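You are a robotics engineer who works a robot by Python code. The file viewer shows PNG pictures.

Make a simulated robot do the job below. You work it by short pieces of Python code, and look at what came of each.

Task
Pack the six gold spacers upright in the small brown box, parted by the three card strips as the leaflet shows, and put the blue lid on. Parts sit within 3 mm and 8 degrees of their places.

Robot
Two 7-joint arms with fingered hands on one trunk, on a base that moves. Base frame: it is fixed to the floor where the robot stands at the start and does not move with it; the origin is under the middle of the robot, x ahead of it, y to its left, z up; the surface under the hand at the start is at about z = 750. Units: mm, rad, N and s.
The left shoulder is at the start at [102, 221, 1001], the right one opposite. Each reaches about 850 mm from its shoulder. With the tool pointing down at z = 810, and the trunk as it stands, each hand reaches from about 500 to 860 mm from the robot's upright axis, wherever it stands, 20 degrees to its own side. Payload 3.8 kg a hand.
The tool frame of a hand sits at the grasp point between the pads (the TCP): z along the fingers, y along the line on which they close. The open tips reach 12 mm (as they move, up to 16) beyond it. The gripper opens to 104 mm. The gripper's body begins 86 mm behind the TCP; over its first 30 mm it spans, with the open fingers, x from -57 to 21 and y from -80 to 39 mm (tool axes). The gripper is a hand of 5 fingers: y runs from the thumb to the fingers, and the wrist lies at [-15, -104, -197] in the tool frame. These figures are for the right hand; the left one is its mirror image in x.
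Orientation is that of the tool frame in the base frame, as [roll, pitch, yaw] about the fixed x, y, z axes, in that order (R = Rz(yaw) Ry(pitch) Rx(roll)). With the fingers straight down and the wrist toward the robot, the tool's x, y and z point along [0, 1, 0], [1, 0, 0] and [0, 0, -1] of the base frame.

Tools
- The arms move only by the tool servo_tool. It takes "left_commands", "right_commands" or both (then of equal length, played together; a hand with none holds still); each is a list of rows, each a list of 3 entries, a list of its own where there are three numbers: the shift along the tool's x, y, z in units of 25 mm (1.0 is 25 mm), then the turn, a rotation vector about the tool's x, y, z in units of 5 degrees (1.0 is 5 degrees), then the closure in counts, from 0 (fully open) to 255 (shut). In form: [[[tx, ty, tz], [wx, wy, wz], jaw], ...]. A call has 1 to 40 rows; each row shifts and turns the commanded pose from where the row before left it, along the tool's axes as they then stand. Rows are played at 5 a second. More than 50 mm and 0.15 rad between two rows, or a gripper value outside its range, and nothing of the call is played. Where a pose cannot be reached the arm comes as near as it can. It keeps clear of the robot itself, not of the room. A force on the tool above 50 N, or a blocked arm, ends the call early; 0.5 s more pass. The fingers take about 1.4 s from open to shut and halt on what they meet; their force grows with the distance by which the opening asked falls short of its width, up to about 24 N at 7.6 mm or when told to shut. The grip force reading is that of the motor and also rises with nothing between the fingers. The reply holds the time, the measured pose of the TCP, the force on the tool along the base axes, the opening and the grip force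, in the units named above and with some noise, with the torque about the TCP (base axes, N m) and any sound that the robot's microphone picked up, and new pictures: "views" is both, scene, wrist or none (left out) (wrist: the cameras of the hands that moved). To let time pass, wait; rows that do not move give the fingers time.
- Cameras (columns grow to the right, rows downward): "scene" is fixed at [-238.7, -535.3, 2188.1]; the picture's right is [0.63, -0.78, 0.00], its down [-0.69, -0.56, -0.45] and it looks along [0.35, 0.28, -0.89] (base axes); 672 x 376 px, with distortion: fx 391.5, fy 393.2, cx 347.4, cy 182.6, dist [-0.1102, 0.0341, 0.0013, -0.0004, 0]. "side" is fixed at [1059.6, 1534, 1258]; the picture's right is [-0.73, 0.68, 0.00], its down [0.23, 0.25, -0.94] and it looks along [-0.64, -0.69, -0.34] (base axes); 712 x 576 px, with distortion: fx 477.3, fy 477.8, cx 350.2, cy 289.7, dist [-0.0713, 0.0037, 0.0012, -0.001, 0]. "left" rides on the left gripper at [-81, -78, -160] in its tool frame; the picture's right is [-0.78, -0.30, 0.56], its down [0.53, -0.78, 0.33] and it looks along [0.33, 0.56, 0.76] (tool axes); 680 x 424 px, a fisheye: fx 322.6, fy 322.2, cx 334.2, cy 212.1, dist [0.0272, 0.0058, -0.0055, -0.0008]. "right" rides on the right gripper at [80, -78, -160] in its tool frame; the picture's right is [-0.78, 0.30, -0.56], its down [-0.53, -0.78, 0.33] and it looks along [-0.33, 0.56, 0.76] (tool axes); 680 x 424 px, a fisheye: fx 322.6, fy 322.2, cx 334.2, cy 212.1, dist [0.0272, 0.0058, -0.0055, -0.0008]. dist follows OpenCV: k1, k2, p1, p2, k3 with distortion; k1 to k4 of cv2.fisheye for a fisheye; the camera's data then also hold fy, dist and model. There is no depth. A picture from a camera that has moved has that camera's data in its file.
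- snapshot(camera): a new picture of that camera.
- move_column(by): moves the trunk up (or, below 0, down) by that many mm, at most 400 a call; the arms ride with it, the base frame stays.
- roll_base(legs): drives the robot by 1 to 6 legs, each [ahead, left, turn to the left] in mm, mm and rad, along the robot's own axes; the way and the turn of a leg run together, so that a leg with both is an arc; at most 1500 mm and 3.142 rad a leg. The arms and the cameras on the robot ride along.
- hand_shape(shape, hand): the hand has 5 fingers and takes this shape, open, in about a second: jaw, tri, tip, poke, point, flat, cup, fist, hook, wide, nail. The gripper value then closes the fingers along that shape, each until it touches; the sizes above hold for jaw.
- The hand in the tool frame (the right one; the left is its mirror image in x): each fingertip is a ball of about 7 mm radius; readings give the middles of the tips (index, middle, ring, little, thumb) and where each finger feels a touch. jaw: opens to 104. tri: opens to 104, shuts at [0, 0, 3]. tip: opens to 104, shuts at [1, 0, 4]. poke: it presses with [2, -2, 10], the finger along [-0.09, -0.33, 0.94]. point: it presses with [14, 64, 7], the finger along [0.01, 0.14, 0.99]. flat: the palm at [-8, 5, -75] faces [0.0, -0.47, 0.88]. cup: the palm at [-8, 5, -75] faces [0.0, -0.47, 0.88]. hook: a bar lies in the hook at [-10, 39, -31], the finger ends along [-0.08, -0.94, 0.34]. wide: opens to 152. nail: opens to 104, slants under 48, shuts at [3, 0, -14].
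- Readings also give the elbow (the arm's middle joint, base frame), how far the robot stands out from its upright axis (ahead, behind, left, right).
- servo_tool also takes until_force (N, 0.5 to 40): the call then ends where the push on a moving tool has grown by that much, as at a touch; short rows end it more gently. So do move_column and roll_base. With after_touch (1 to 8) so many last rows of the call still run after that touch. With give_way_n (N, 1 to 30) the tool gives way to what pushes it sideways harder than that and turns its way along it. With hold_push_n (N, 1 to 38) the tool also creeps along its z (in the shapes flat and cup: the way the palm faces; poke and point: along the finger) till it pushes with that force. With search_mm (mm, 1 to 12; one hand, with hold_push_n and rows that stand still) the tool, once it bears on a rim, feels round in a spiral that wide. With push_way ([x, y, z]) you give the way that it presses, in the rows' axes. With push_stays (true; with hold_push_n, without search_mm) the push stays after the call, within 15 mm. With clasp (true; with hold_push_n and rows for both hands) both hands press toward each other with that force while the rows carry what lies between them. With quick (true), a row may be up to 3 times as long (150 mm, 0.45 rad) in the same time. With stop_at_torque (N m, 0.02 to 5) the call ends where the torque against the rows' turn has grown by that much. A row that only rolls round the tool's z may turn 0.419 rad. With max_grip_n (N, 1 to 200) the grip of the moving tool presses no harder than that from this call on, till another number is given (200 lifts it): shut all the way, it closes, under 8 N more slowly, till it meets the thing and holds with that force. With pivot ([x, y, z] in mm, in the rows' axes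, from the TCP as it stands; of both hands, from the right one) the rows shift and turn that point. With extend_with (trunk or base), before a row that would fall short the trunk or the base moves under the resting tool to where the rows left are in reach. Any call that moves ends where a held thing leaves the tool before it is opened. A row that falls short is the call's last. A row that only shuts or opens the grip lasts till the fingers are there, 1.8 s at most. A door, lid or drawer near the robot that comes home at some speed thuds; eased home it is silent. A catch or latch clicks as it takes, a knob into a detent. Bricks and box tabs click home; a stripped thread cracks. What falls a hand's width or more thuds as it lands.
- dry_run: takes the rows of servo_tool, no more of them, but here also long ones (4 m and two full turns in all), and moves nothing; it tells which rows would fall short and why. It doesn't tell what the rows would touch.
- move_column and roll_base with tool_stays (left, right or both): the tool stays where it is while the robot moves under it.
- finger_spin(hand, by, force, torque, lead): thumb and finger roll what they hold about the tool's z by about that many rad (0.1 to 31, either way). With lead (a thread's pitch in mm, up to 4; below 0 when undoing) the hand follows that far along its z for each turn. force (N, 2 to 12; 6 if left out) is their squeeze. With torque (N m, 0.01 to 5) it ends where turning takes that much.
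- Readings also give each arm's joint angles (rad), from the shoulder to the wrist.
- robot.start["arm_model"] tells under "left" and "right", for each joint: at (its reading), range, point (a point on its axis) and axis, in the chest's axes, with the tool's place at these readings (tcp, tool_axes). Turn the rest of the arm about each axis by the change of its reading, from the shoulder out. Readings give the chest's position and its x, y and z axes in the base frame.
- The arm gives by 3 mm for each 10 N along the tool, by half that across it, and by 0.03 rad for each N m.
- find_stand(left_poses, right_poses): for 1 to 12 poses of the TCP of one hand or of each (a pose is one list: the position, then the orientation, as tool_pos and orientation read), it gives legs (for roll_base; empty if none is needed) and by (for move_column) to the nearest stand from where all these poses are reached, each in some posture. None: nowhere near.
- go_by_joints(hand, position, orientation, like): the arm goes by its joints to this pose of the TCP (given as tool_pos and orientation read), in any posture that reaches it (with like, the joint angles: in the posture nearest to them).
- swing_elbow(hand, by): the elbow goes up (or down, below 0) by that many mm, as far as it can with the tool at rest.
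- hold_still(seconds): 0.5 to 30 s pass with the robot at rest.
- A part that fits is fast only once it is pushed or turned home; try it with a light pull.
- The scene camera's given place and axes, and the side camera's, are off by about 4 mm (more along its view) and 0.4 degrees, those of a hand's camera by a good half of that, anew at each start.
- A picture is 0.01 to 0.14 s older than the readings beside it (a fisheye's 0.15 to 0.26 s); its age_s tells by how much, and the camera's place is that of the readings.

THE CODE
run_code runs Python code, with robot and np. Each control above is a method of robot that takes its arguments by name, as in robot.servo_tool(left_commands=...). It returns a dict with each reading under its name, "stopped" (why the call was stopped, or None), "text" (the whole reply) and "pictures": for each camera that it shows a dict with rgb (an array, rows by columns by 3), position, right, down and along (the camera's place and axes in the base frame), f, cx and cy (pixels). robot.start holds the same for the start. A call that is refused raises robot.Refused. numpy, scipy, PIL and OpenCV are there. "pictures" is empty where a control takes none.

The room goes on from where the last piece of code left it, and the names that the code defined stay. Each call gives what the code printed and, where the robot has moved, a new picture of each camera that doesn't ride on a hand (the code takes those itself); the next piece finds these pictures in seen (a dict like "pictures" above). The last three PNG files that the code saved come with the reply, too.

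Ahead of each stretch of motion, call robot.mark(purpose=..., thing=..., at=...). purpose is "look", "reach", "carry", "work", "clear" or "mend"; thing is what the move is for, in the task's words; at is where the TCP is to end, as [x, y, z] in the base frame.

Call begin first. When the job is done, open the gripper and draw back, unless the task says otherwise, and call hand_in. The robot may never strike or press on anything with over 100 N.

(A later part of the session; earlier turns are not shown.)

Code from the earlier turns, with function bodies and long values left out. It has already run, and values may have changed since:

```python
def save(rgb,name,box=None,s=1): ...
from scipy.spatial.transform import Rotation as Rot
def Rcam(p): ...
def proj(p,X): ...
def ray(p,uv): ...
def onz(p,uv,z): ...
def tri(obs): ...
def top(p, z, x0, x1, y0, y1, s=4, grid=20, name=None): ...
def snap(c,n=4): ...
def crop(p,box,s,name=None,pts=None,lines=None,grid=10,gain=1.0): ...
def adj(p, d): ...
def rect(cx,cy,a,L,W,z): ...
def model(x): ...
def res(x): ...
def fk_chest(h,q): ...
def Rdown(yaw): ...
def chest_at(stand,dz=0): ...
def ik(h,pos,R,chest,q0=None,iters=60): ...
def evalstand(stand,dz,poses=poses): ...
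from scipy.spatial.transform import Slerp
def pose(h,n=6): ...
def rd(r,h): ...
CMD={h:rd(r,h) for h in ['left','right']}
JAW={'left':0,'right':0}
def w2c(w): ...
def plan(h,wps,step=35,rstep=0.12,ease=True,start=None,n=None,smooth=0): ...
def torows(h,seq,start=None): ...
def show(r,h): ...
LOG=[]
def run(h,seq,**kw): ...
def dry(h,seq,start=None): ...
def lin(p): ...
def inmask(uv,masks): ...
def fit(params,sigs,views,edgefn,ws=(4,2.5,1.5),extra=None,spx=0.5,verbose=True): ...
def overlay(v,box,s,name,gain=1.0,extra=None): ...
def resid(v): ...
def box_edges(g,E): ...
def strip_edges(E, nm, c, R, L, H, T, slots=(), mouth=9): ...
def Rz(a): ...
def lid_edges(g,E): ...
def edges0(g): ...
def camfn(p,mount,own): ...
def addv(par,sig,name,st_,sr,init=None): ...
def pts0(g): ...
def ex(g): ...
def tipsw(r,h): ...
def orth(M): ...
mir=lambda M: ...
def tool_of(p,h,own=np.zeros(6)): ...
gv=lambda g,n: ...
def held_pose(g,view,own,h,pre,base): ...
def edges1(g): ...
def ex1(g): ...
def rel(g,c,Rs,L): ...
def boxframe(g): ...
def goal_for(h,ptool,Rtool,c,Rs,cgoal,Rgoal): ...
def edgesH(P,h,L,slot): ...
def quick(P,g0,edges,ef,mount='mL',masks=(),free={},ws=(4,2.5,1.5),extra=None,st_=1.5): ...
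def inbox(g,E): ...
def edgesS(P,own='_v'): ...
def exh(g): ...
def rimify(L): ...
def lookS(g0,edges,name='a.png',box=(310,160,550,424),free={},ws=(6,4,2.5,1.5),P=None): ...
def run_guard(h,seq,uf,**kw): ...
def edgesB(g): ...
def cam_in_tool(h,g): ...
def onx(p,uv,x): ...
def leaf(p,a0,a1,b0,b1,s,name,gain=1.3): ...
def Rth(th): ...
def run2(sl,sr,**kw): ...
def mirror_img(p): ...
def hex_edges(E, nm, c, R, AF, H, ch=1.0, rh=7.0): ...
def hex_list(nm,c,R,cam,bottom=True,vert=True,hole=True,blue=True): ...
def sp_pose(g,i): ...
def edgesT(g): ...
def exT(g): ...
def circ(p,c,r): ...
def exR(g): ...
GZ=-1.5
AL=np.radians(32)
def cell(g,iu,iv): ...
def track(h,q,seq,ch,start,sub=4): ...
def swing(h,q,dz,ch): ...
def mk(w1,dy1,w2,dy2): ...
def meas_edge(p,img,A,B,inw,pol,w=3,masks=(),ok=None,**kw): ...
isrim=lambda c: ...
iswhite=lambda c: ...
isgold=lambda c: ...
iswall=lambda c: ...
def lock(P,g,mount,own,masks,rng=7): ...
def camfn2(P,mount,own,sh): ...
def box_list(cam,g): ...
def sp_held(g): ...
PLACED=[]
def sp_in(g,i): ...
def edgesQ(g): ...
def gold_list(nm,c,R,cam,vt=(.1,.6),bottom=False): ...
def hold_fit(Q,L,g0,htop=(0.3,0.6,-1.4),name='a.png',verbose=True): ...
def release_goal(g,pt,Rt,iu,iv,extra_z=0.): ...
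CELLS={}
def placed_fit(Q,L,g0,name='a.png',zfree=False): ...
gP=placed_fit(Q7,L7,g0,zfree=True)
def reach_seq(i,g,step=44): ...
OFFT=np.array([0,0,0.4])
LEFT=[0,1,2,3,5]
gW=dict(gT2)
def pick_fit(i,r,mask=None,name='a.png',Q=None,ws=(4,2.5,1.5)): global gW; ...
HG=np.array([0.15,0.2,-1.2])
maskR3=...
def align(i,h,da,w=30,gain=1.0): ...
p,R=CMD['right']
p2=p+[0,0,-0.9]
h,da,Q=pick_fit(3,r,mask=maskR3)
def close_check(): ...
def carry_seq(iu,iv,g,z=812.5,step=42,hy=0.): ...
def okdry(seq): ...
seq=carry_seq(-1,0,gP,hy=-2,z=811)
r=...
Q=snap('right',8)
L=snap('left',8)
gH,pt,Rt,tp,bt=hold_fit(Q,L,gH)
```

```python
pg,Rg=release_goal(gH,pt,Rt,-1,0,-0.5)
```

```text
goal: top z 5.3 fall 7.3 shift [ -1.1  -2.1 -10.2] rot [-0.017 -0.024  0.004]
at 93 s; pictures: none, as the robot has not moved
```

```python
def release_goal2(g,pt,Rt,iu,iv,op=29.5,extra_z=-0.3,xoff=None,gain=1.3):
    o,Rb=boxframe(g); c,Rs=sp_held(g)
    Rgoal=Rb@Rz(AL+np.radians(0.0))
    ht=Rt.T@(c-pt); xo=(ht[0] if xoff is None else xoff)-0.2
    cg=o+Rb@np.array([23.3*iu,47*iv-0.3,10.])+Rt[:,0]*[1,1,0]*gain*xo
    dR=Rgoal@Rs.T; pn=cg+dR@(pt-c); Rn=dR@Rt
    need=-99; e=(op-28)/2
    for tip,rad in [((0,20.9+e,3.5),7.1),((-.3,-20.2-e,2.5),7.6)]:
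        b=Rb.T@(pn+Rn@np.array(tip)-o)
        for gap,ze in [(45.7-abs(b[0]),0.),(abs(b[0])-1.5,-4.6),(69-abs(b[1]),0.)]:
            if gap<rad: need=max(need,ze+np.sqrt(rad**2-max(gap,0)**2)-b[2])
    cg=cg+[0,0,need+extra_z]
    pg,Rg=goal_for('right',pt,Rt,c,Rs,cg,Rgoal)
    print('goal: top',(Rb.T@(cg-o)).round(1),'fall',round(cg[2]-o[2]-g['pH']+41.1,1),'shift',(Rb.T@(pg-CMD['right'][0])).round(1),'rot',Rot.from_matrix(CMD['right'][1].T@Rg).as_rotvec().round(3))
    return pg,Rg
pg,Rg=release_goal2(gH,pt,Rt,-1,0,xoff=0.75)
p,R=CMD['right']
Rm=Slerp([0,1],Rot.from_matrix([R,Rg]))(0.6).as_matrix()
robot.mark(purpose='carry',thing='gold spacer 2',at=pg.tolist())
r=run('right',[(p+0.6*(pg-p),Rm,255),(pg,Rg,255),(pg,Rg,255),(pg,Rg,255)])
Q=snap('right',8); L=snap('left',8)
gH,pt,Rt,tp,bt=hold_fit(Q,L,gH,htop=(0.7,-2.1,-0.4))
print(r['text'])
```

```text
goal: top [-23.7   0.3   6.7] fall 8.7 shift [-1.7 -1.4 -8.8] rot [-0.017 -0.024  0.013]
right t 94.2 stopped None pos [ 358.5 -179.7  803.3] ori [3.129, 0.024, 1.83] err [ 1.2 -0.9  1.1] F [0.9, 0.0, 0.5] T [0.0, 0.02, 0.03] w 18.2 gf 8.0
  tips [[0.6, 14.9, 3.8], [-7.4, -2.7, -58.7], [-24.9, -4.7, -64.7], [-37.3, -4.3, -70.1], [-0.1, -19.6, 3.3]] q [1.604, 0.157, -1.339, 1.847, 0.684, -1.663, 1.241] elbow [246.2, -535.7, 922.3] {'left_mean force': [-0.08, -0.24, -0.13], 'right_mean force': [1.18, -0.44, 0.5], 'right_touch': [[0.3, 10.7, 4.0], None, None, None, [0.5, -15.7, 4.6]]}
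bx 380.0(0.9)  by -184.0(0.9)  ba -0.295(0.002)  Lu 0.5(0.2)  La 0.015(0.005)  Cv -24.5(0.4)  Dv 22.4(0.2)  Ca -0.001(0.014)  Da -0.009(0.007)  qu -22.8(0.2)  qv -0.3(0.2)  qz 5.5(0.4)  qru 0.000(0.008)  qrv -0.012(0.011)  qa 0.580(0.030)  ku1 -24.7(0.1)  kv1 51.6(0.1)  ka1 0.521(0.028)
top [-22.77  -0.32   5.55] bottom [-22.31  -0.31 -33.53] turn 33.2 in tool [ 0.48 -1.92 -0.38] tool in box [-20.88   0.28   5.2 ] tool-CMD [2.8 1.1 1.7]
t: 94.2
left_tool_pos: [434.3, 8.9, 883.3]
left_orientation: [3.139, 0.0, -0.28]
left_ft_force: [-0.3, 0.2, 0.3]
left_mean force: [-0.08, -0.24, -0.13]
left_ft_torque: [0.0, -0.01, -0.02]
left_gripper_width: 38.7
left_grip_force: 0.0
left_shape: tri
left_fingertips: [[-9.6, 27.4, 3.8], [9.1, 26.8, 4.6], [24.8, -6.7, -55.3], [36.9, -8.1, -62.1], [0.4, -28.5, 3.1]]
left_joint angles: [1.726, 0.904, -1.03, 1.166, 1.984, -1.881, -1.442]
left_elbow: [164.4, 139.7, 984.8]
right_tool_pos: [358.5, -179.7, 803.3]
right_orientation: [3.129, 0.024, 1.83]
right_ft_force: [0.9, 0.0, 0.5]
right_mean force: [1.18, -0.44, 0.5]
right_ft_torque: [0.0, 0.02, 0.03]
right_gripper_width: 18.2
right_grip_force: 8.0
right_shape: tip
right_fingertips: [[0.6, 14.9, 3.8], [-7.4, -2.7, -58.7], [-24.9, -4.7, -64.7], [-37.3, -4.3, -70.1], [-0.1, -19.6, 3.3]]
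right_touch: [[0.3, 10.7, 4.0], -, -, -, [0.5, -15.7, 4.6]]
right_joint angles: [1.604, 0.157, -1.339, 1.847, 0.684, -1.663, 1.241]
right_elbow: [246.2, -535.7, 922.3]
right joints allow a turn about the tool's z of: [1.745, -2.967]
trunk travel left (down, up): [-102.0, 354.0]
robot x, y, heading: [-137.5, -296.2, -0.004]
stands out: [667.0, 362.0, 502.0, 336.0]
chest position: [-73.6, -297.5, 1016.8]
chest axes: [[0.9469, -0.0023, -0.3214], [0.0024, 1.0, -0.0001], [0.3214, -0.0007, 0.9469]]
at 94 s; pictures: scene, side, a.png
```

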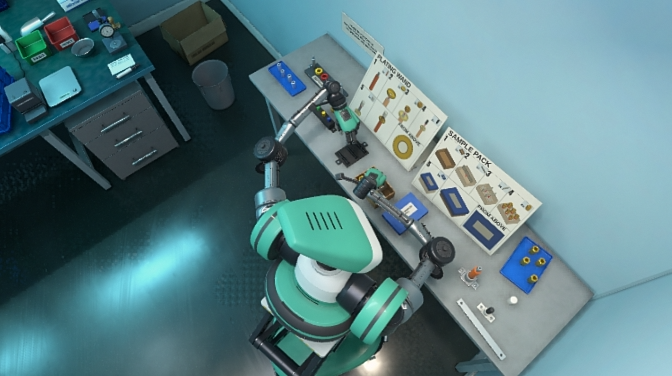

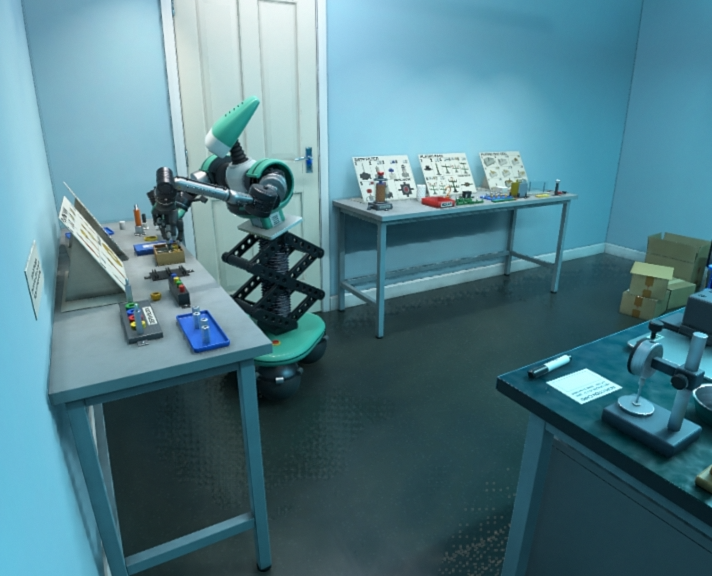

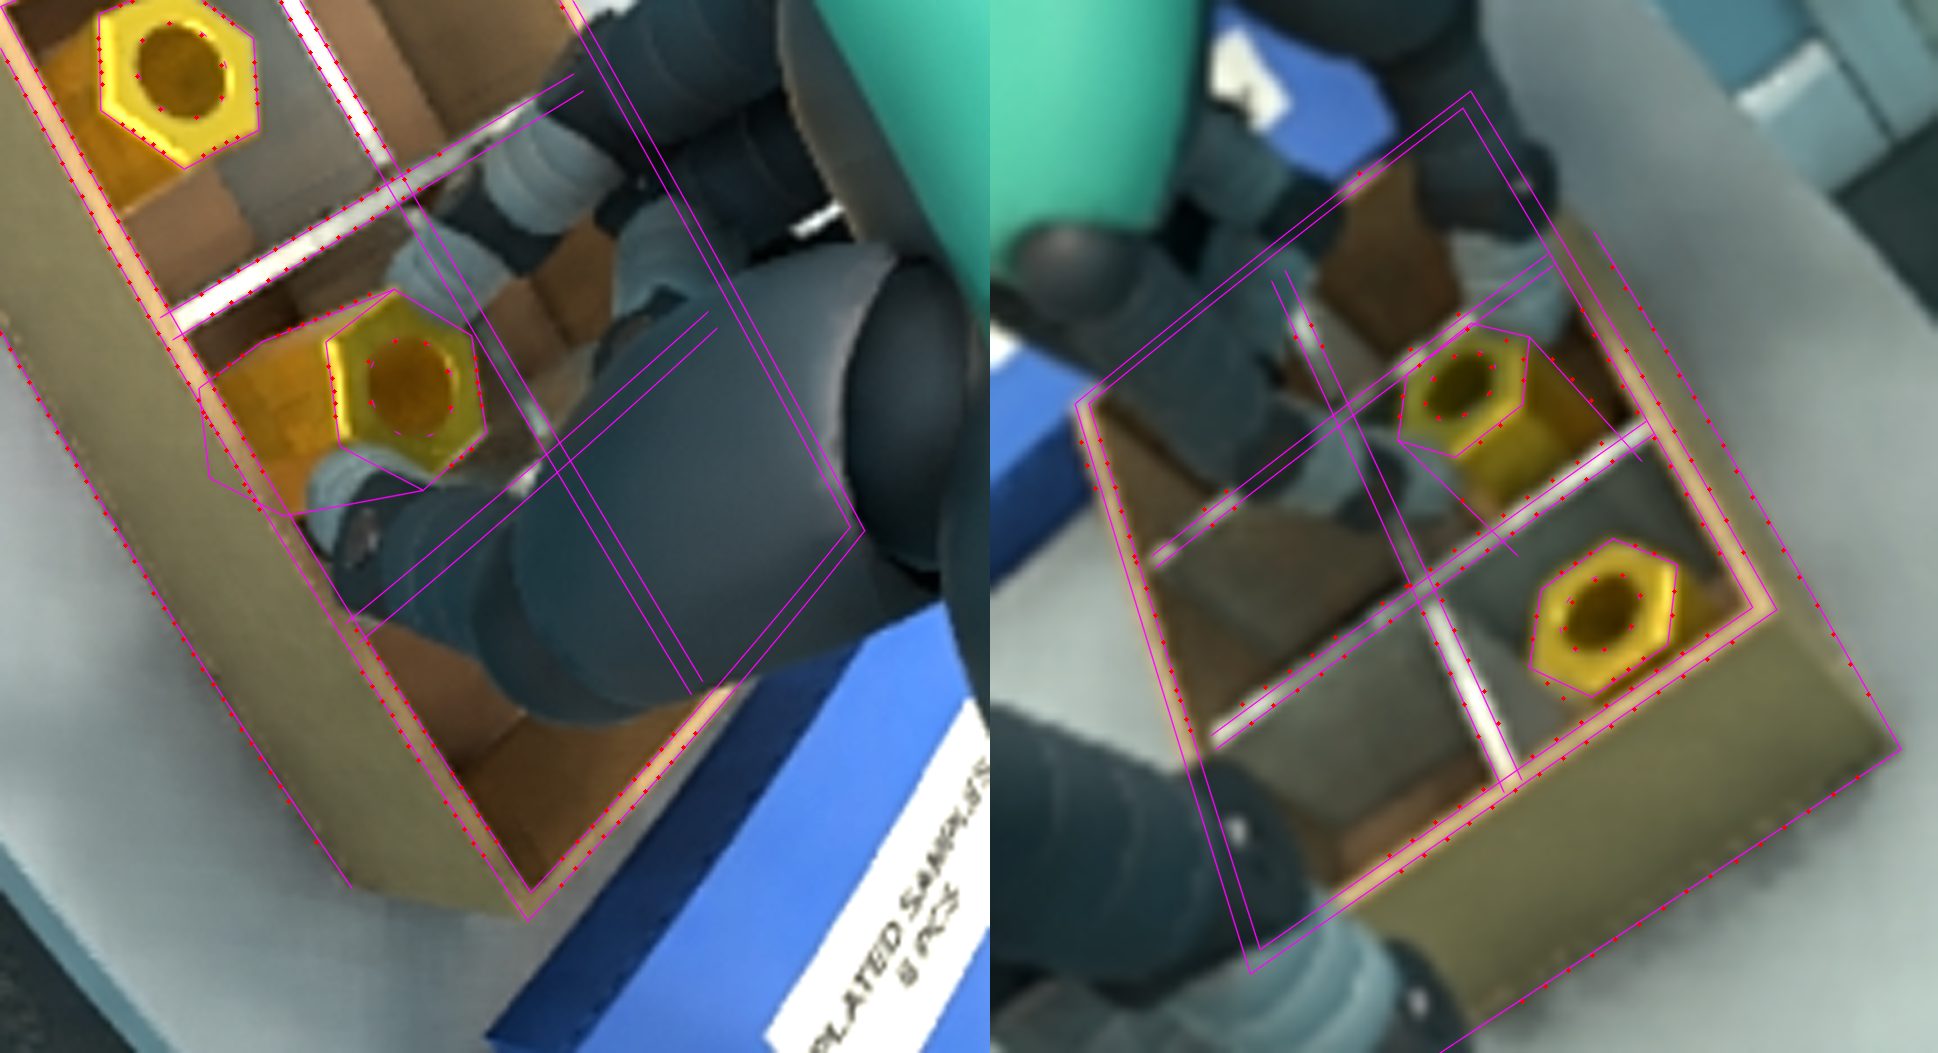

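```python
def release_goal2(g,pt,Rt,iu,iv,op=29.5,extra_z=-0.3,xoff=None,gain=1.3,du=0.,dv=0.):
    o,Rb=boxframe(g); c,Rs=sp_held(g)
    Rgoal=Rb@Rz(AL+np.radians(0.5))
    ht=Rt.T@(c-pt); xo=(ht[0] if xoff is None else xoff)-0.2
    cg=o+Rb@np.array([23.4*iu+du,47*iv-0.3+dv,10.])+Rt[:,0]*[1,1,0]*gain*xo
    dR=Rgoal@Rs.T; pn=cg+dR@(pt-c); Rn=dR@Rt
    need=-99; e=(op-28)/2
    for tip,rad in [((0,20.9+e,3.5),7.4),((-.3,-20.2-e,3.0),8.4)]:
        b=Rb.T@(pn+Rn@np.array(tip)-o)
        for gap,ze in [(45.7-abs(b[0]),0.),(abs(b[0])-1.5,-4.6),(69-abs(b[1]),0.)]:
            if gap<rad: need=max(need,ze+np.sqrt(rad**2-max(gap,0)**2)-b[2])
    cg=cg+[0,0,need+extra_z]
    pg,Rg=goal_for('right',pt,Rt,c,Rs,cg,Rgoal)
    print('goal: top',(Rb.T@(cg-o)).round(1),'fall',round(cg[2]-o[2]-g['pH']+41.1,1),'shift',(Rb.T@(pg-CMD['right'][0])).round(1),'rot',Rot.from_matrix(CMD['right'][1].T@Rg).as_rotvec().round(3))
    return pg,Rg
pg,Rg=release_goal2(gH,pt,Rt,-1,0,xoff=0.65,du=-0.2)
Rg=CMD['right'][1]
robot.mark(purpose='carry',thing='gold spacer 2',at=pg.tolist())
r=run('right',[(pg,Rg,255)]*3)
Q=snap('right',8); L=snap('left',8)
gH,pt,Rt,tp,bt=hold_fit(Q,L,gH,htop=(0.6,-2.0,-0.4))
```

```text
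goal: top [-23.9   0.2   9. ] fall 11.0 shift [-1.1  0.5  3.4] rot [0.01  0.006 0.012]
right t 94.9 stopped None pos [ 358.1 -176.8  805.7] ori [3.129, 0.024, 1.832] err [1.8 1.2 0.1] F [0.5, -0.9, -0.9] T [0.01, 0.0, -0.01] w 17.5 gf 7.8
  tips [[0.8, 15.0, 3.3], [-7.4, -2.7, -58.7], [-24.9, -4.7, -64.7], [-37.3, -4.3, -70.1], [1.7, -18.5, 2.9]] q [1.609, 0.15, -1.333, 1.845, 0.688, -1.67, 1.239] elbow [247.0, -534.2, 926.2] {'left_mean force': [0.08, -0.16, -0.28], 'right_mean force': [0.09, 0.13, -1.15], 'right_touch': [[-0.6, 10.9, 3.7], None, None, None, [0.7, -13.7, 3.0]]}
bx 379.5(0.9)  by -183.8(0.9)  ba -0.303(0.002)  Lu 0.5(0.2)  La 0.016(0.004)  Cv -24.5(0.6)  Dv 22.4(0.2)  Ca -0.003(0.017)  Da -0.010(0.007)  qu -24.2(0.2)  qv 1.4(0.2)  qz 8.7(0.3)  qru 0.009(0.007)  qrv -0.003(0.009)  qa 0.584(0.030)  ku1 -24.7(0.1)  kv1 51.5(0.1)  ka1 0.531(0.028)
top [-24.25   1.43   8.65] bottom [-24.11   1.77 -30.43] turn 33.5 in tool [ 0.62 -2.07 -0.43] tool in box [-22.16   2.01   8.26] tool-CMD [2.6 2.8 1.3]
at 95 s; pictures: scene, side, a.png
```

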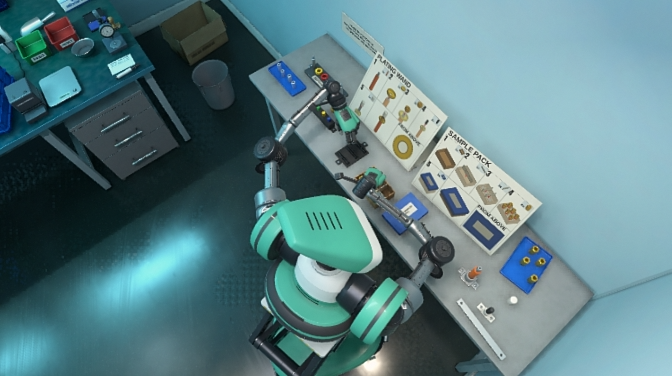

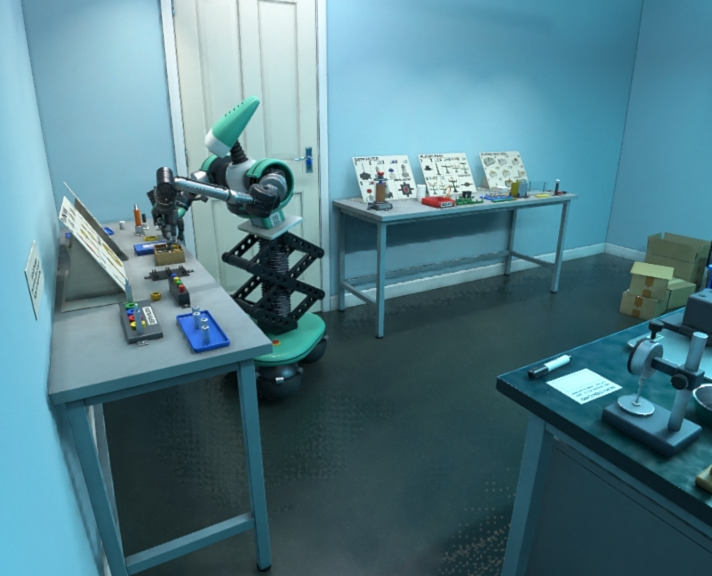

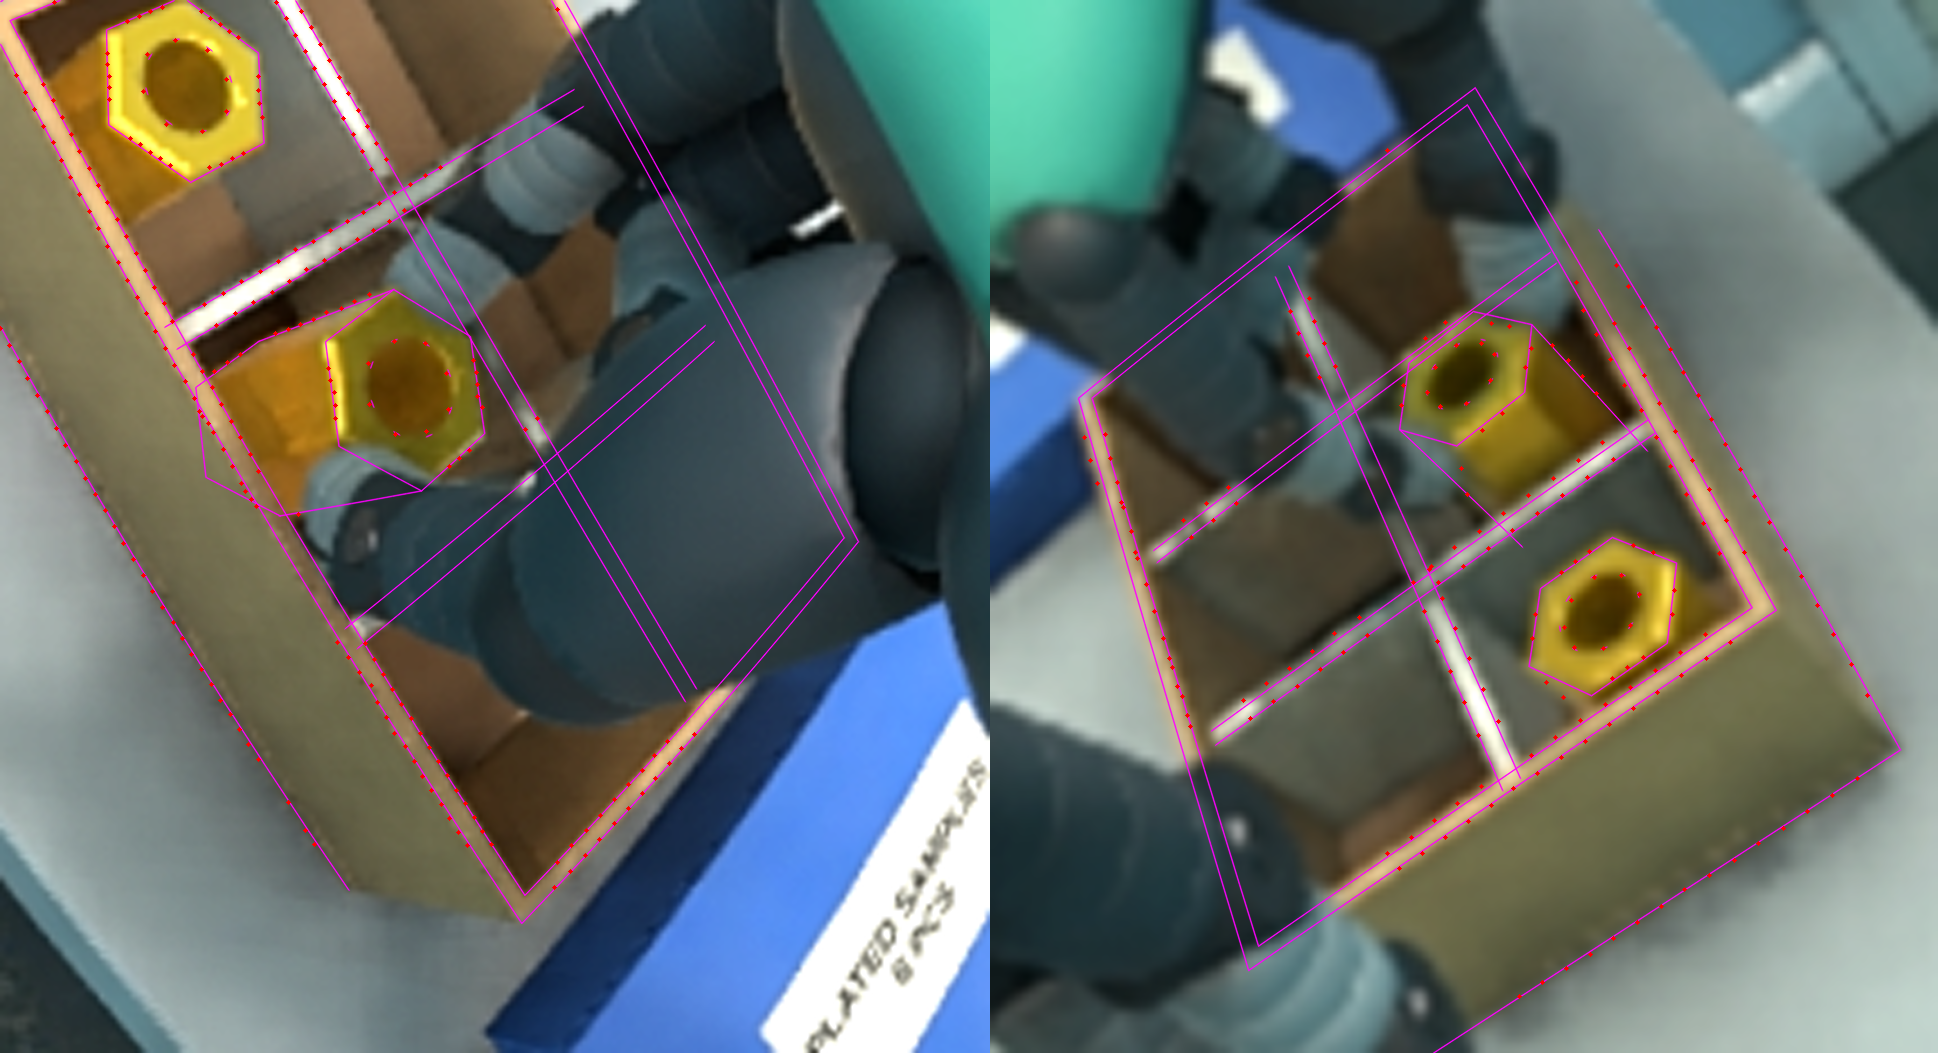

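```python
o,Rb=boxframe(gH); p,R=CMD['right']; pg=p+Rb@np.array([0,-1.2,0])
robot.mark(purpose='carry',thing='gold spacer 2',at=pg.tolist())
r=run('right',[(pg,R,255)]*2)
Q=snap('right',8); L=snap('left',8)
gH,pt,Rt,tp,bt=hold_fit(Q,L,gH,htop=(0.6,-2.0,-0.4))
```

```text
right t 95.6 stopped None pos [ 357.4 -178.2  806.1] ori [3.129, 0.024, 1.83] err [1.4 0.9 0.5] F [-0.6, -1.1, -1.2] T [0.0, 0.01, 0.03] w 17.3 gf 8.2
  tips [[0.1, 16.4, 5.3], [-7.4, -2.7, -58.7], [-24.9, -4.7, -64.7], [-37.3, -4.3, -70.1], [2.5, -17.9, 2.9]] q [1.606, 0.155, -1.333, 1.852, 0.686, -1.672, 1.243] elbow [245.4, -535.0, 922.7] {'right_touch': [[0.3, 10.3, 4.6], None, None, None, [2.1, -13.6, 2.2]]}
bx 379.5(0.9)  by -183.7(0.9)  ba -0.304(0.002)  Lu 0.6(0.2)  La 0.017(0.004)  Cv -24.3(0.3)  Dv 22.4(0.2)  Ca -0.007(0.014)  Da -0.008(0.006)  qu -24.3(0.2)  qv 0.5(0.2)  qz 8.8(0.3)  qru -0.003(0.007)  qrv -0.007(0.008)  qa 0.534(0.029)  ku1 -24.7(0.1)  kv1 51.4(0.1)  ka1 0.523(0.028)
top [-24.25   0.53   8.79] bottom [-23.97   0.4  -30.29] turn 30.6 in tool [ 1.19 -1.61 -0.33] tool in box [-22.25   0.38   8.51] tool-CMD [2.4 2.5 1.6]
at 96 s; pictures: scene, side, a.png
```

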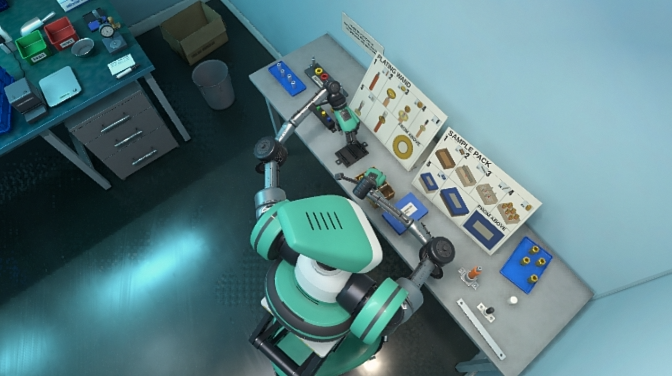

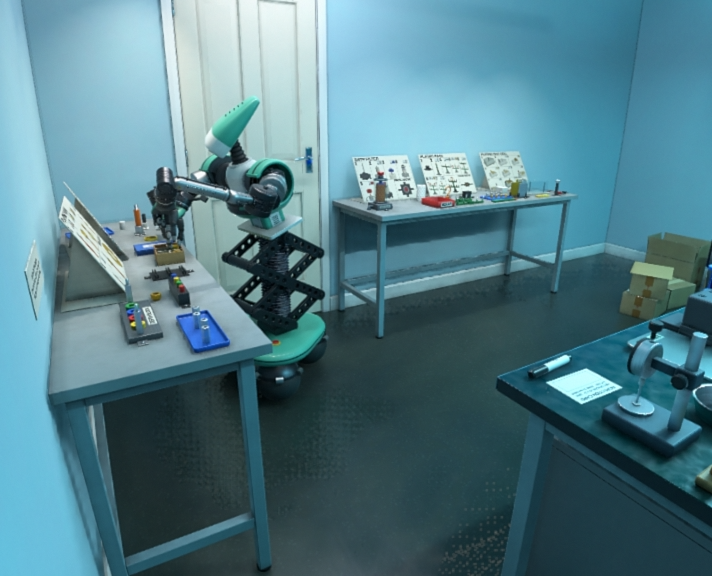

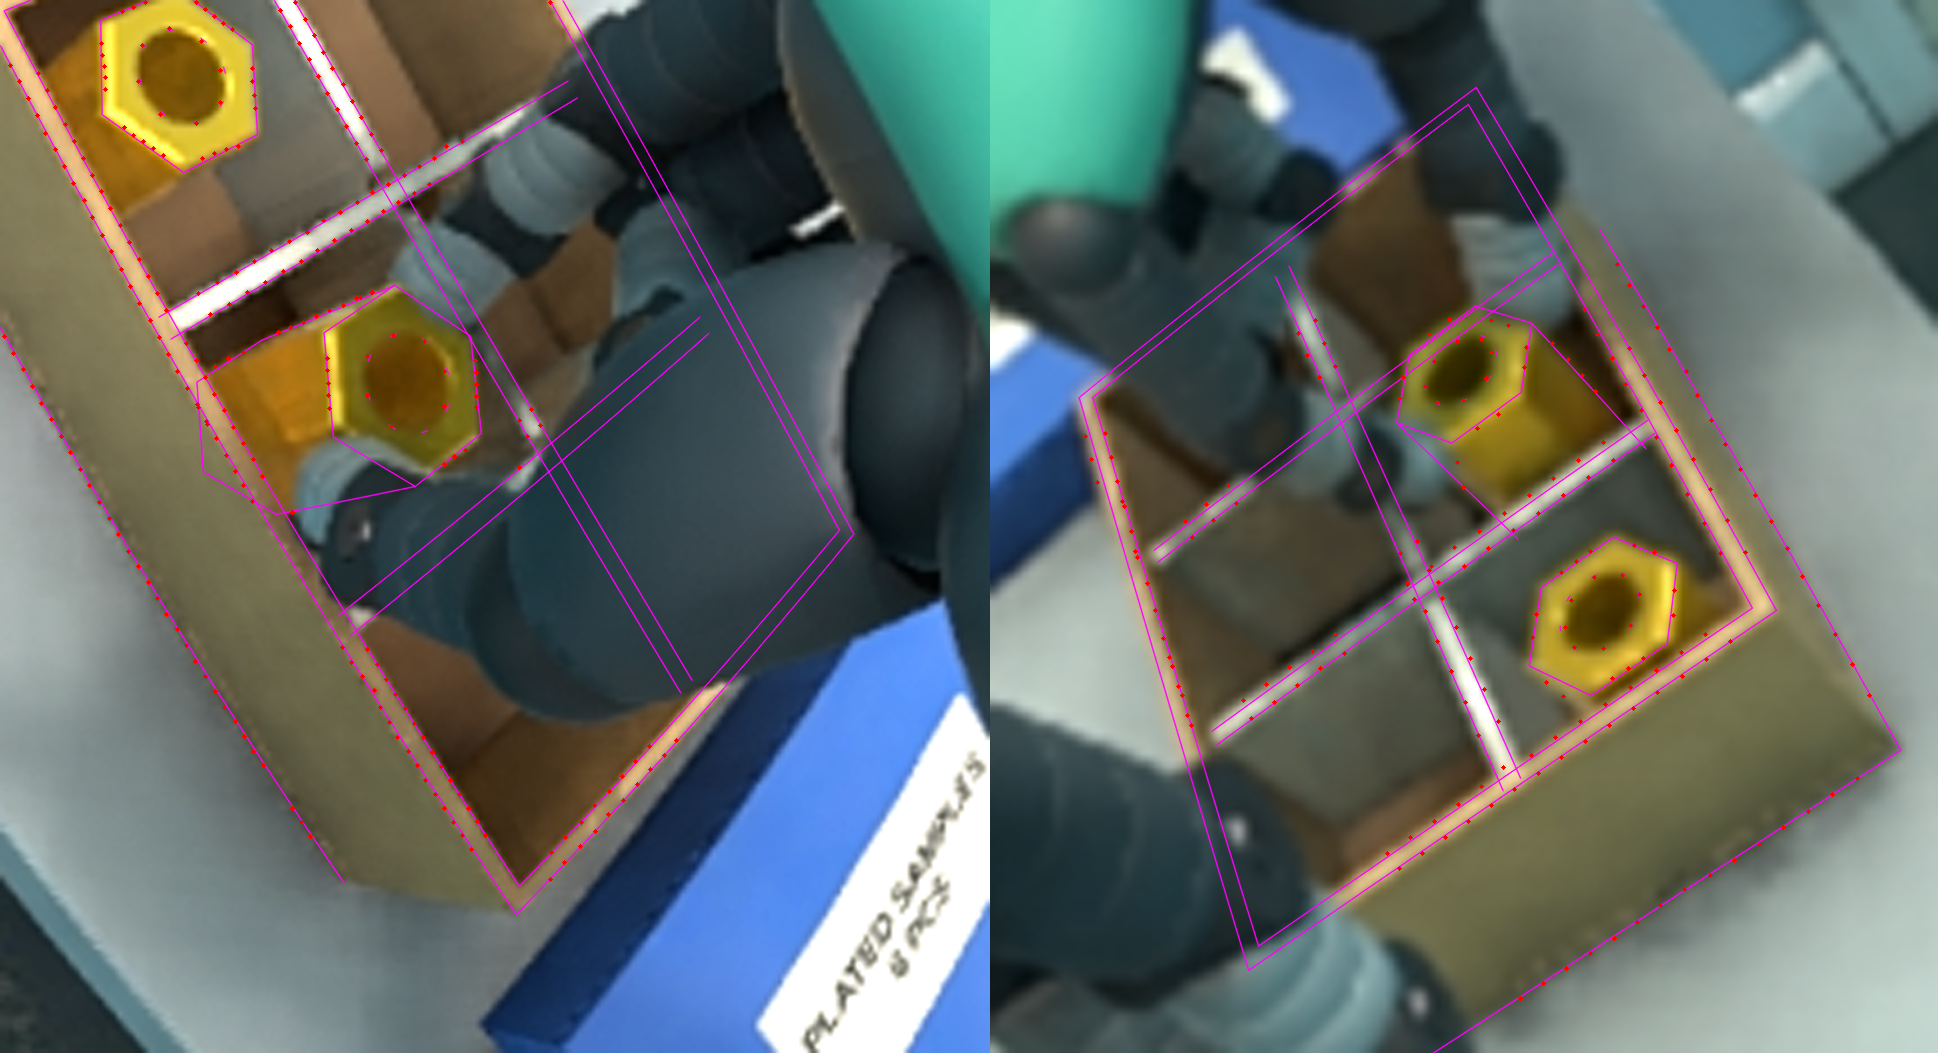

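```python
p,R=CMD['right']
robot.mark(purpose='clear',thing='gold spacer 2',at=(p+[0,0,30]).tolist())
r=run('right',[(p,R,w2c(29.5)),(p,R,w2c(29.5)),(p+[0,0,5],R,w2c(29.5)),(p+[0,0,15],R,w2c(33)),(p+[0,0,30],R,w2c(36))])
print([l for l in r['text'].split('\n') if 'sound' in l.lower()])
PLACED.append(2); CELLS[2]=(-1,0)
g=dict(gH); g.update(ku2=-23.6,kv2=0.,ka2=np.radians(30))
Q=snap('right',8); L=snap('left',8)
gP=placed_fit(Q,L,g)
```

```text
right t 97.9 stopped None pos [ 354.1 -178.9  835.6] ori [3.13, 0.025, 1.83] err [-1.9  0.2  0. ] F [-0.2, -0.9, 1.4] T [0.01, 0.02, -0.03] w 38.1 gf 0.1
  tips [[0.2, 25.5, 4.3], [-8.2, -4.1, -47.1], [-24.8, -7.5, -53.8], [-36.7, -8.0, -61.6], [-0.4, -26.5, 2.9]] q [1.653, 0.141, -1.293, 1.855, 0.74, -1.714, 1.234] elbow [250.1, -535.9, 938.6] {}
[]
bx 378.3(0.9)  by -183.5(0.9)  ba -0.335(0.002)  Lu 0.5(0.2)  La 0.016(0.004)  Cv -24.1(0.2)  Dv 22.6(0.1)  Ca 0.001(0.006)  Da -0.006(0.006)  ku1 -24.8(0.2)  kv1 51.5(0.1)  ka1 0.497(0.039)  ku2 -22.4(0.1)  kv2 1.9(0.2)  ka2 0.518(0.041)
1 (-1, 1) off -1.2 4.5 turn -1.5
2 (-1, 0) off 1.2 1.9 turn -0.3
at 98 s; pictures: scene, side, a.png
```

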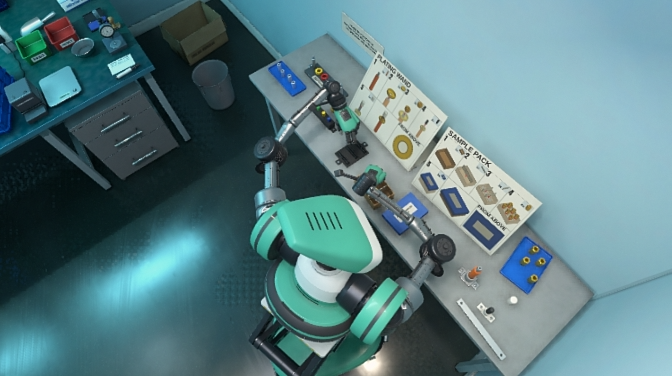

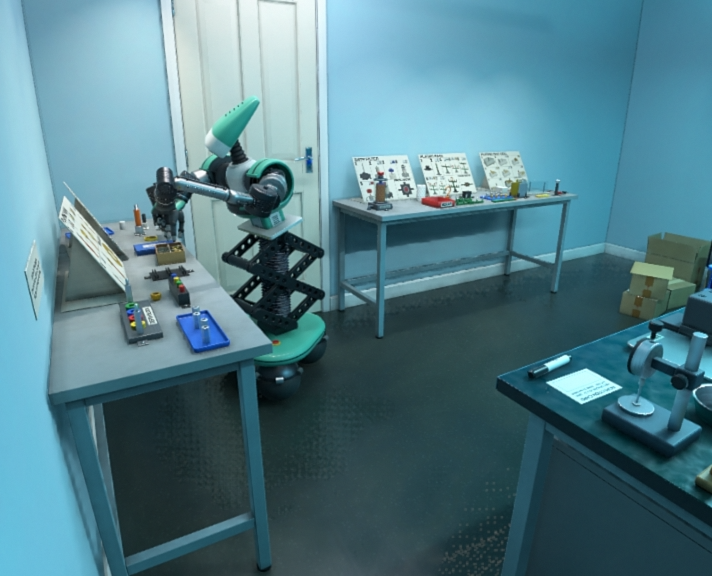

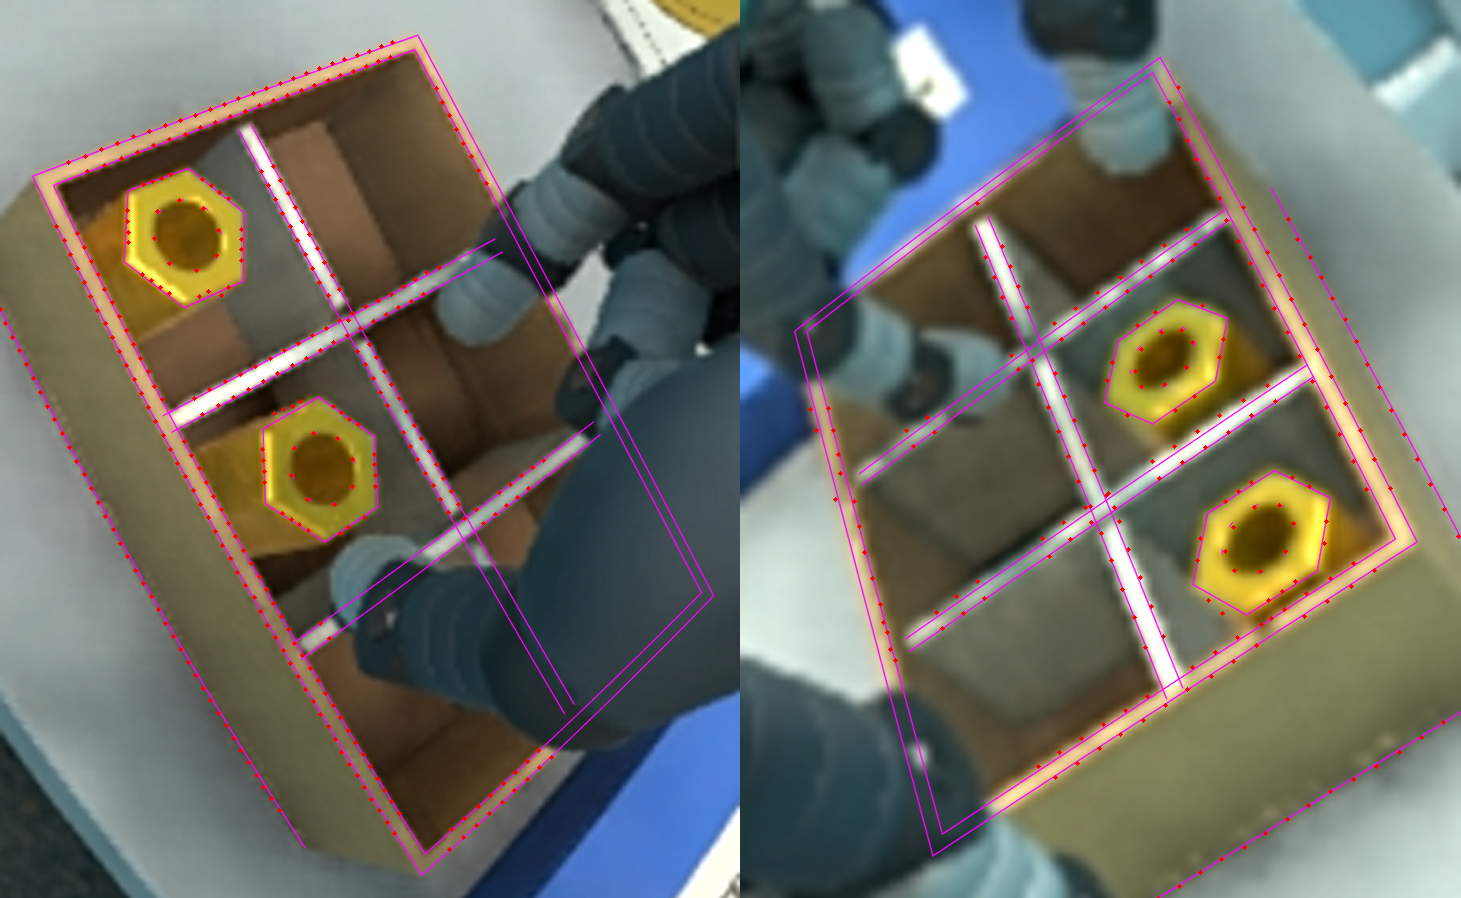

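```python
for r in LOG[-22:]:
    if 'right_fingertips' in r and r.get('right_shape')=='tip':
        t=r['right_fingertips']; print(r['t'],r['right_gripper_width'],r['right_grip_force'],t[0],t[4],np.round(r['right_tool_pos'],0))
print({k:round(v,3) for k,v in gW.items() if k[:2] in('px','py','pa')},GZ,OFFT,HG)
s=reach_seq(5,gW); s=s+[s[-1]]
print(len(s)); print(okdry(s))
```

```text
65.6 35.9 0.1 [0.0, 25.2, 3.9] [-0.4, -24.3, 2.7] [ 422. -826.  795.]
67.5 22.1 8.0 [0.0, 18.6, 4.9] [-0.4, -17.0, 3.3] [ 421. -822.  794.]
68.9 22.9 7.9 [-0.1, 18.1, 2.8] [0.1, -17.2, 3.5] [ 420. -823.  843.]
70.4 23.0 8.3 [-0.1, 18.1, 2.8] [-0.6, -17.6, 2.2] [ 397. -737.  859.]
76.8 23.0 8.4 [-0.1, 18.1, 2.8] [-1.7, -16.1, 1.5] [ 372. -134.  812.]
77.9 23.0 8.2 [-0.1, 18.1, 2.8] [-1.7, -16.1, 1.5] [ 370. -133.  808.]
78.4 23.0 8.3 [-0.1, 18.1, 2.8] [-1.7, -16.1, 1.5] [ 370. -132.  808.]
80.1 37.5 0.0 [-0.3, 25.3, 4.4] [-0.5, -25.9, 2.0] [ 369. -133.  839.]
84.9 37.1 0.1 [-0.3, 25.3, 4.4] [-0.5, -25.9, 2.0] [ 448. -784.  794.]
86.0 29.2 0.1 [-0.2, 20.9, 3.7] [-0.1, -21.0, 2.6] [ 448. -786.  797.]
86.4 28.9 0.0 [0.0, 22.4, 3.8] [0.0, -23.7, 3.2] [ 449. -786.  797.]
87.9 18.2 8.4 [0.6, 14.9, 3.8] [0.1, -19.5, 2.4] [ 450. -785.  796.]
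93.3 18.2 7.6 [0.6, 14.9, 3.8] [0.6, -19.1, 3.8] [ 360. -178.  812.]
94.2 18.2 8.0 [0.6, 14.9, 3.8] [-0.1, -19.6, 3.3] [ 358. -180.  803.]
94.9 17.5 7.8 [0.8, 15.0, 3.3] [1.7, -18.5, 2.9] [ 358. -177.  806.]
95.6 17.3 8.2 [0.1, 16.4, 5.3] [2.5, -17.9, 2.9] [ 357. -178.  806.]
97.9 38.1 0.1 [0.2, 25.5, 4.3] [-0.4, -26.5, 2.9] [ 354. -179.  836.]
{'px0': np.float64(544.437), 'py0': np.float64(-824.748), 'pa0': np.float64(0.514), 'px1': np.float64(483.836), 'py1': np.float64(-816.444), 'pa1': np.float64(0.142), 'px2': np.float64(516.466), 'py2': np.float64(-866.59), 'pa2': np.float64(0.228), 'px3': np.float64(448.3), 'py3': np.float64(-784.215), 'pa3': np.float64(0.529), 'px4': np.float64(420.744), 'py4': np.float64(-822.598), 'pa4': np.float64(0.272), 'px5': np.float64(441.132), 'py5': np.float64(-870.945), 'pa5': np.float64(0.187)} -1.5 [0.  0.  0.4] [ 0.15  0.2  -1.2 ]
24
True
at 98 s; pictures: scene, side
```

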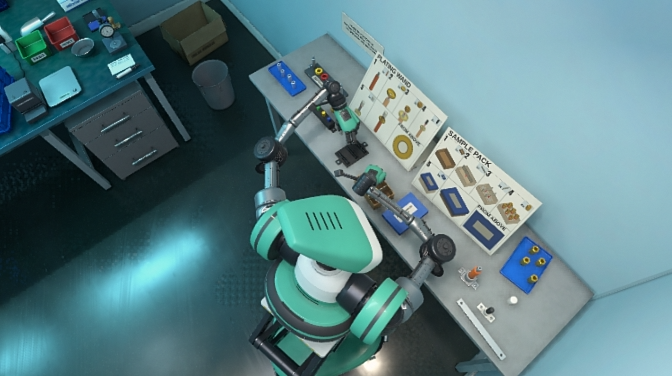

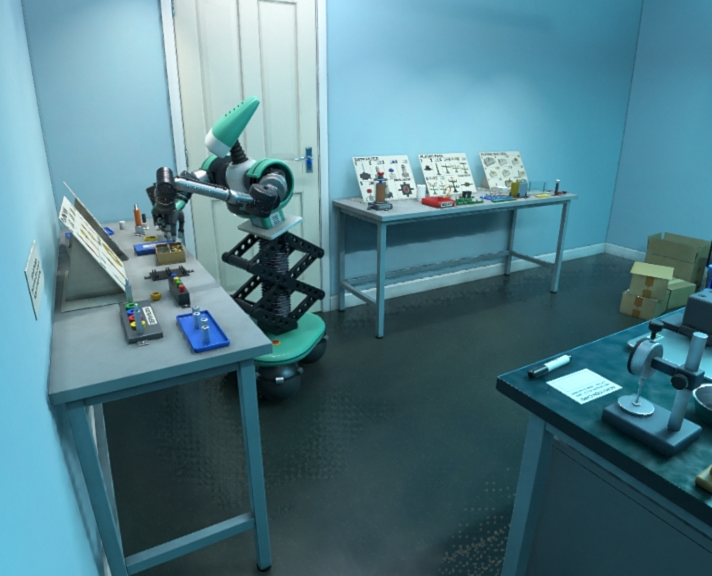

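```python
robot.mark(purpose='reach',thing='gold spacer 3',at=s[-1][0].tolist())
r=run('right',s)
h,da,Q=pick_fit(5,r)
```

```text
right t 102.8 stopped None pos [ 441.3 -869.1  793.4] ori [3.138, -0.003, 1.76] err [ 0.2  1.8 -1.5] F [0.2, 0.0, -0.3] T [0.01, -0.01, 0.03] w 37.2 gf 0.0
  tips [[0.2, 25.5, 4.3], [-8.2, -4.1, -47.1], [-24.3, -8.0, -55.7], [-35.8, -7.7, -61.6], [-0.4, -26.5, 2.9]] q [1.316, 1.428, -0.934, 1.239, 1.763, -1.014, -0.483] elbow [25.2, -804.4, 983.3] {'left_mean force': [0.18, 0.19, 0.13], 'right_mean force': [-0.21, -0.28, 0.15]}
spacer in tool [-3.61 -0.33 -2.27] turn -0.2 tool-CMD [-0.4  3.1 -1.2] seen [0, 1, 5]
at 103 s; pictures: scene, side, a.png
```

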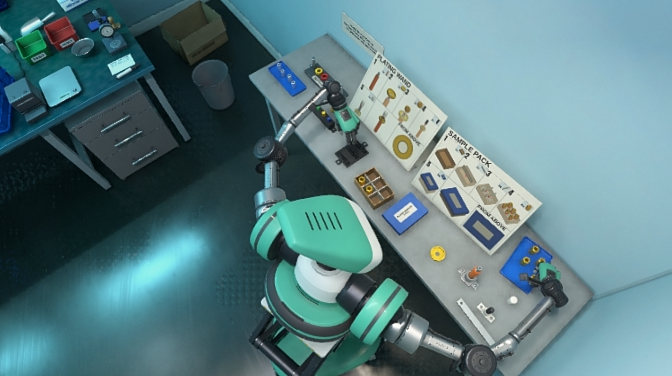

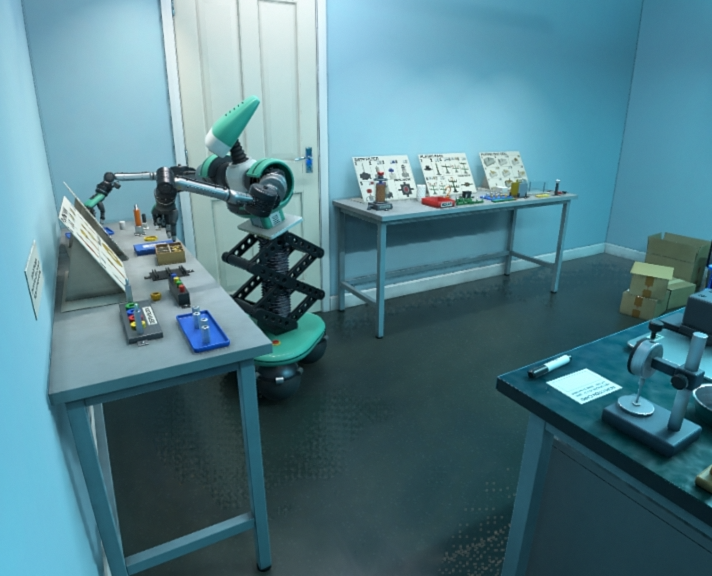

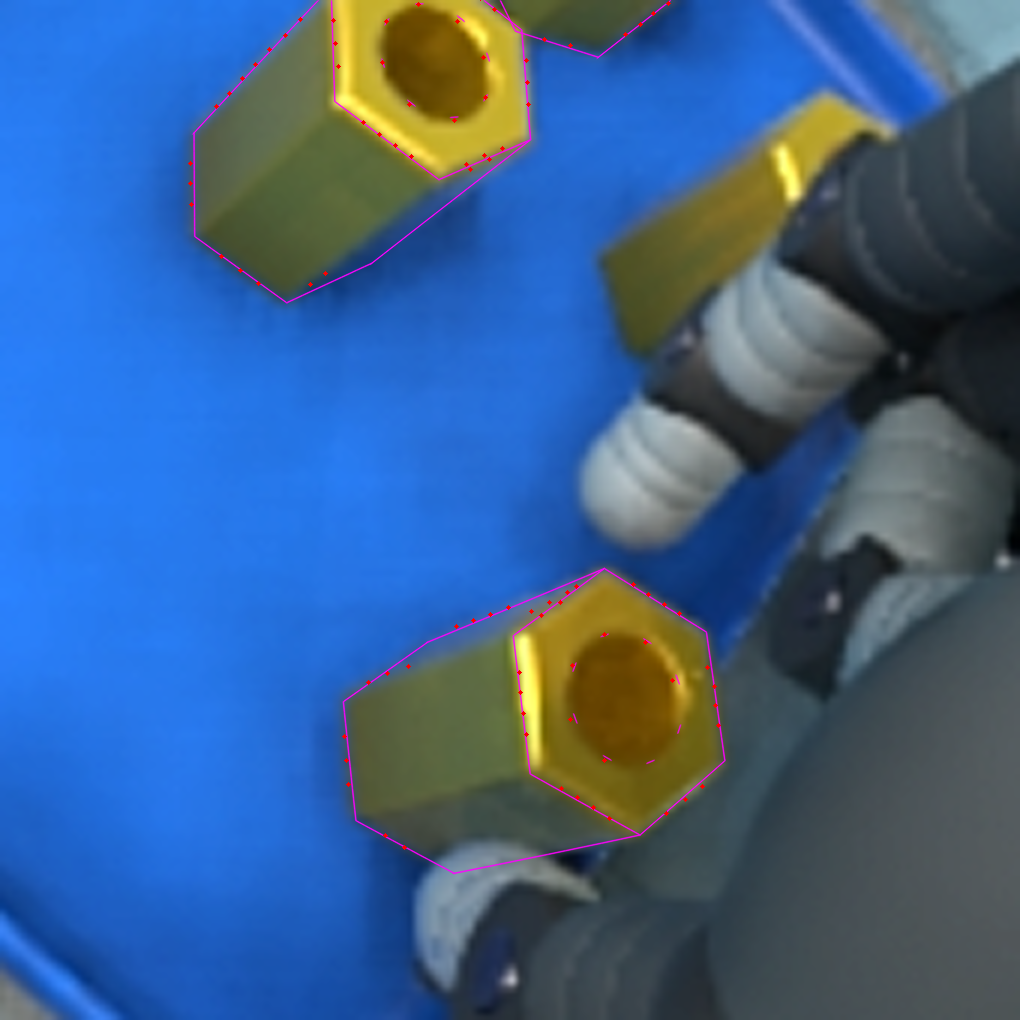

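```python
r,h,da,Q=align(5,h,da,w=31)
if abs(h[0]-0.15)<0.6 and h[2]<-0.3 and abs(h[1]-0.2)<1.2:
    r=close_check()
    h,da,Q=pick_fit(5,r,mask=maskR3)
```

```text
right t 103.9 stopped None pos [ 441.2 -871.1  795.3] ori [3.138, -0.002, 1.751] err [-0.1  3.6 -0.7] F [-0.6, -0.5, -0.8] T [0.04, 0.03, 0.0] w 30.1 gf 0.0
  tips [[0.3, 21.4, 4.8], [-9.8, -4.2, -47.7], [-24.3, -8.0, -55.7], [-35.9, -7.9, -61.3], [-0.7, -21.0, 2.2]] q [1.319, 1.422, -0.93, 1.225, 1.756, -1.019, -0.482] elbow [27.3, -803.7, 982.0] {'left_mean force': [0.13, 0.01, 0.13], 'right_mean force': [0.43, -0.14, 0.2]}
spacer in tool [-0.45 -0.43 -0.89] turn -2.9 tool-CMD [-0.   3.4 -0.9] seen [0, 1, 5]
right t 105.4 stopped None pos [ 441.2 -871.1  795.1] ori [3.14, -0.002, 1.751] err [-0.1  3.6 -0.9] F [-0.3, 0.0, -0.4] T [0.0, 0.01, 0.0] w 19.4 gf 7.9
  tips [[1.1, 15.8, 3.4], [-9.0, -2.8, -53.2], [-24.4, -6.2, -60.6], [-35.9, -6.6, -67.4], [0.2, -17.8, 2.7]] q [1.319, 1.422, -0.93, 1.225, 1.758, -1.018, -0.483] elbow [27.3, -803.7, 982.0] {'left_mean force': [0.03, -0.23, 0.29], 'right_mean force': [0.0, 0.12, 0.23], 'right_touch': [[0.2, 11.8, 3.6], None, None, None, [0.1, -12.2, 3.1]]}
spacer in tool [-0.45 -1.03 -1.26] turn -3.7 tool-CMD [ 0.3  3.5 -1.2] seen [0, 1, 5]
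at 105 s; pictures: scene, side, a.png
```

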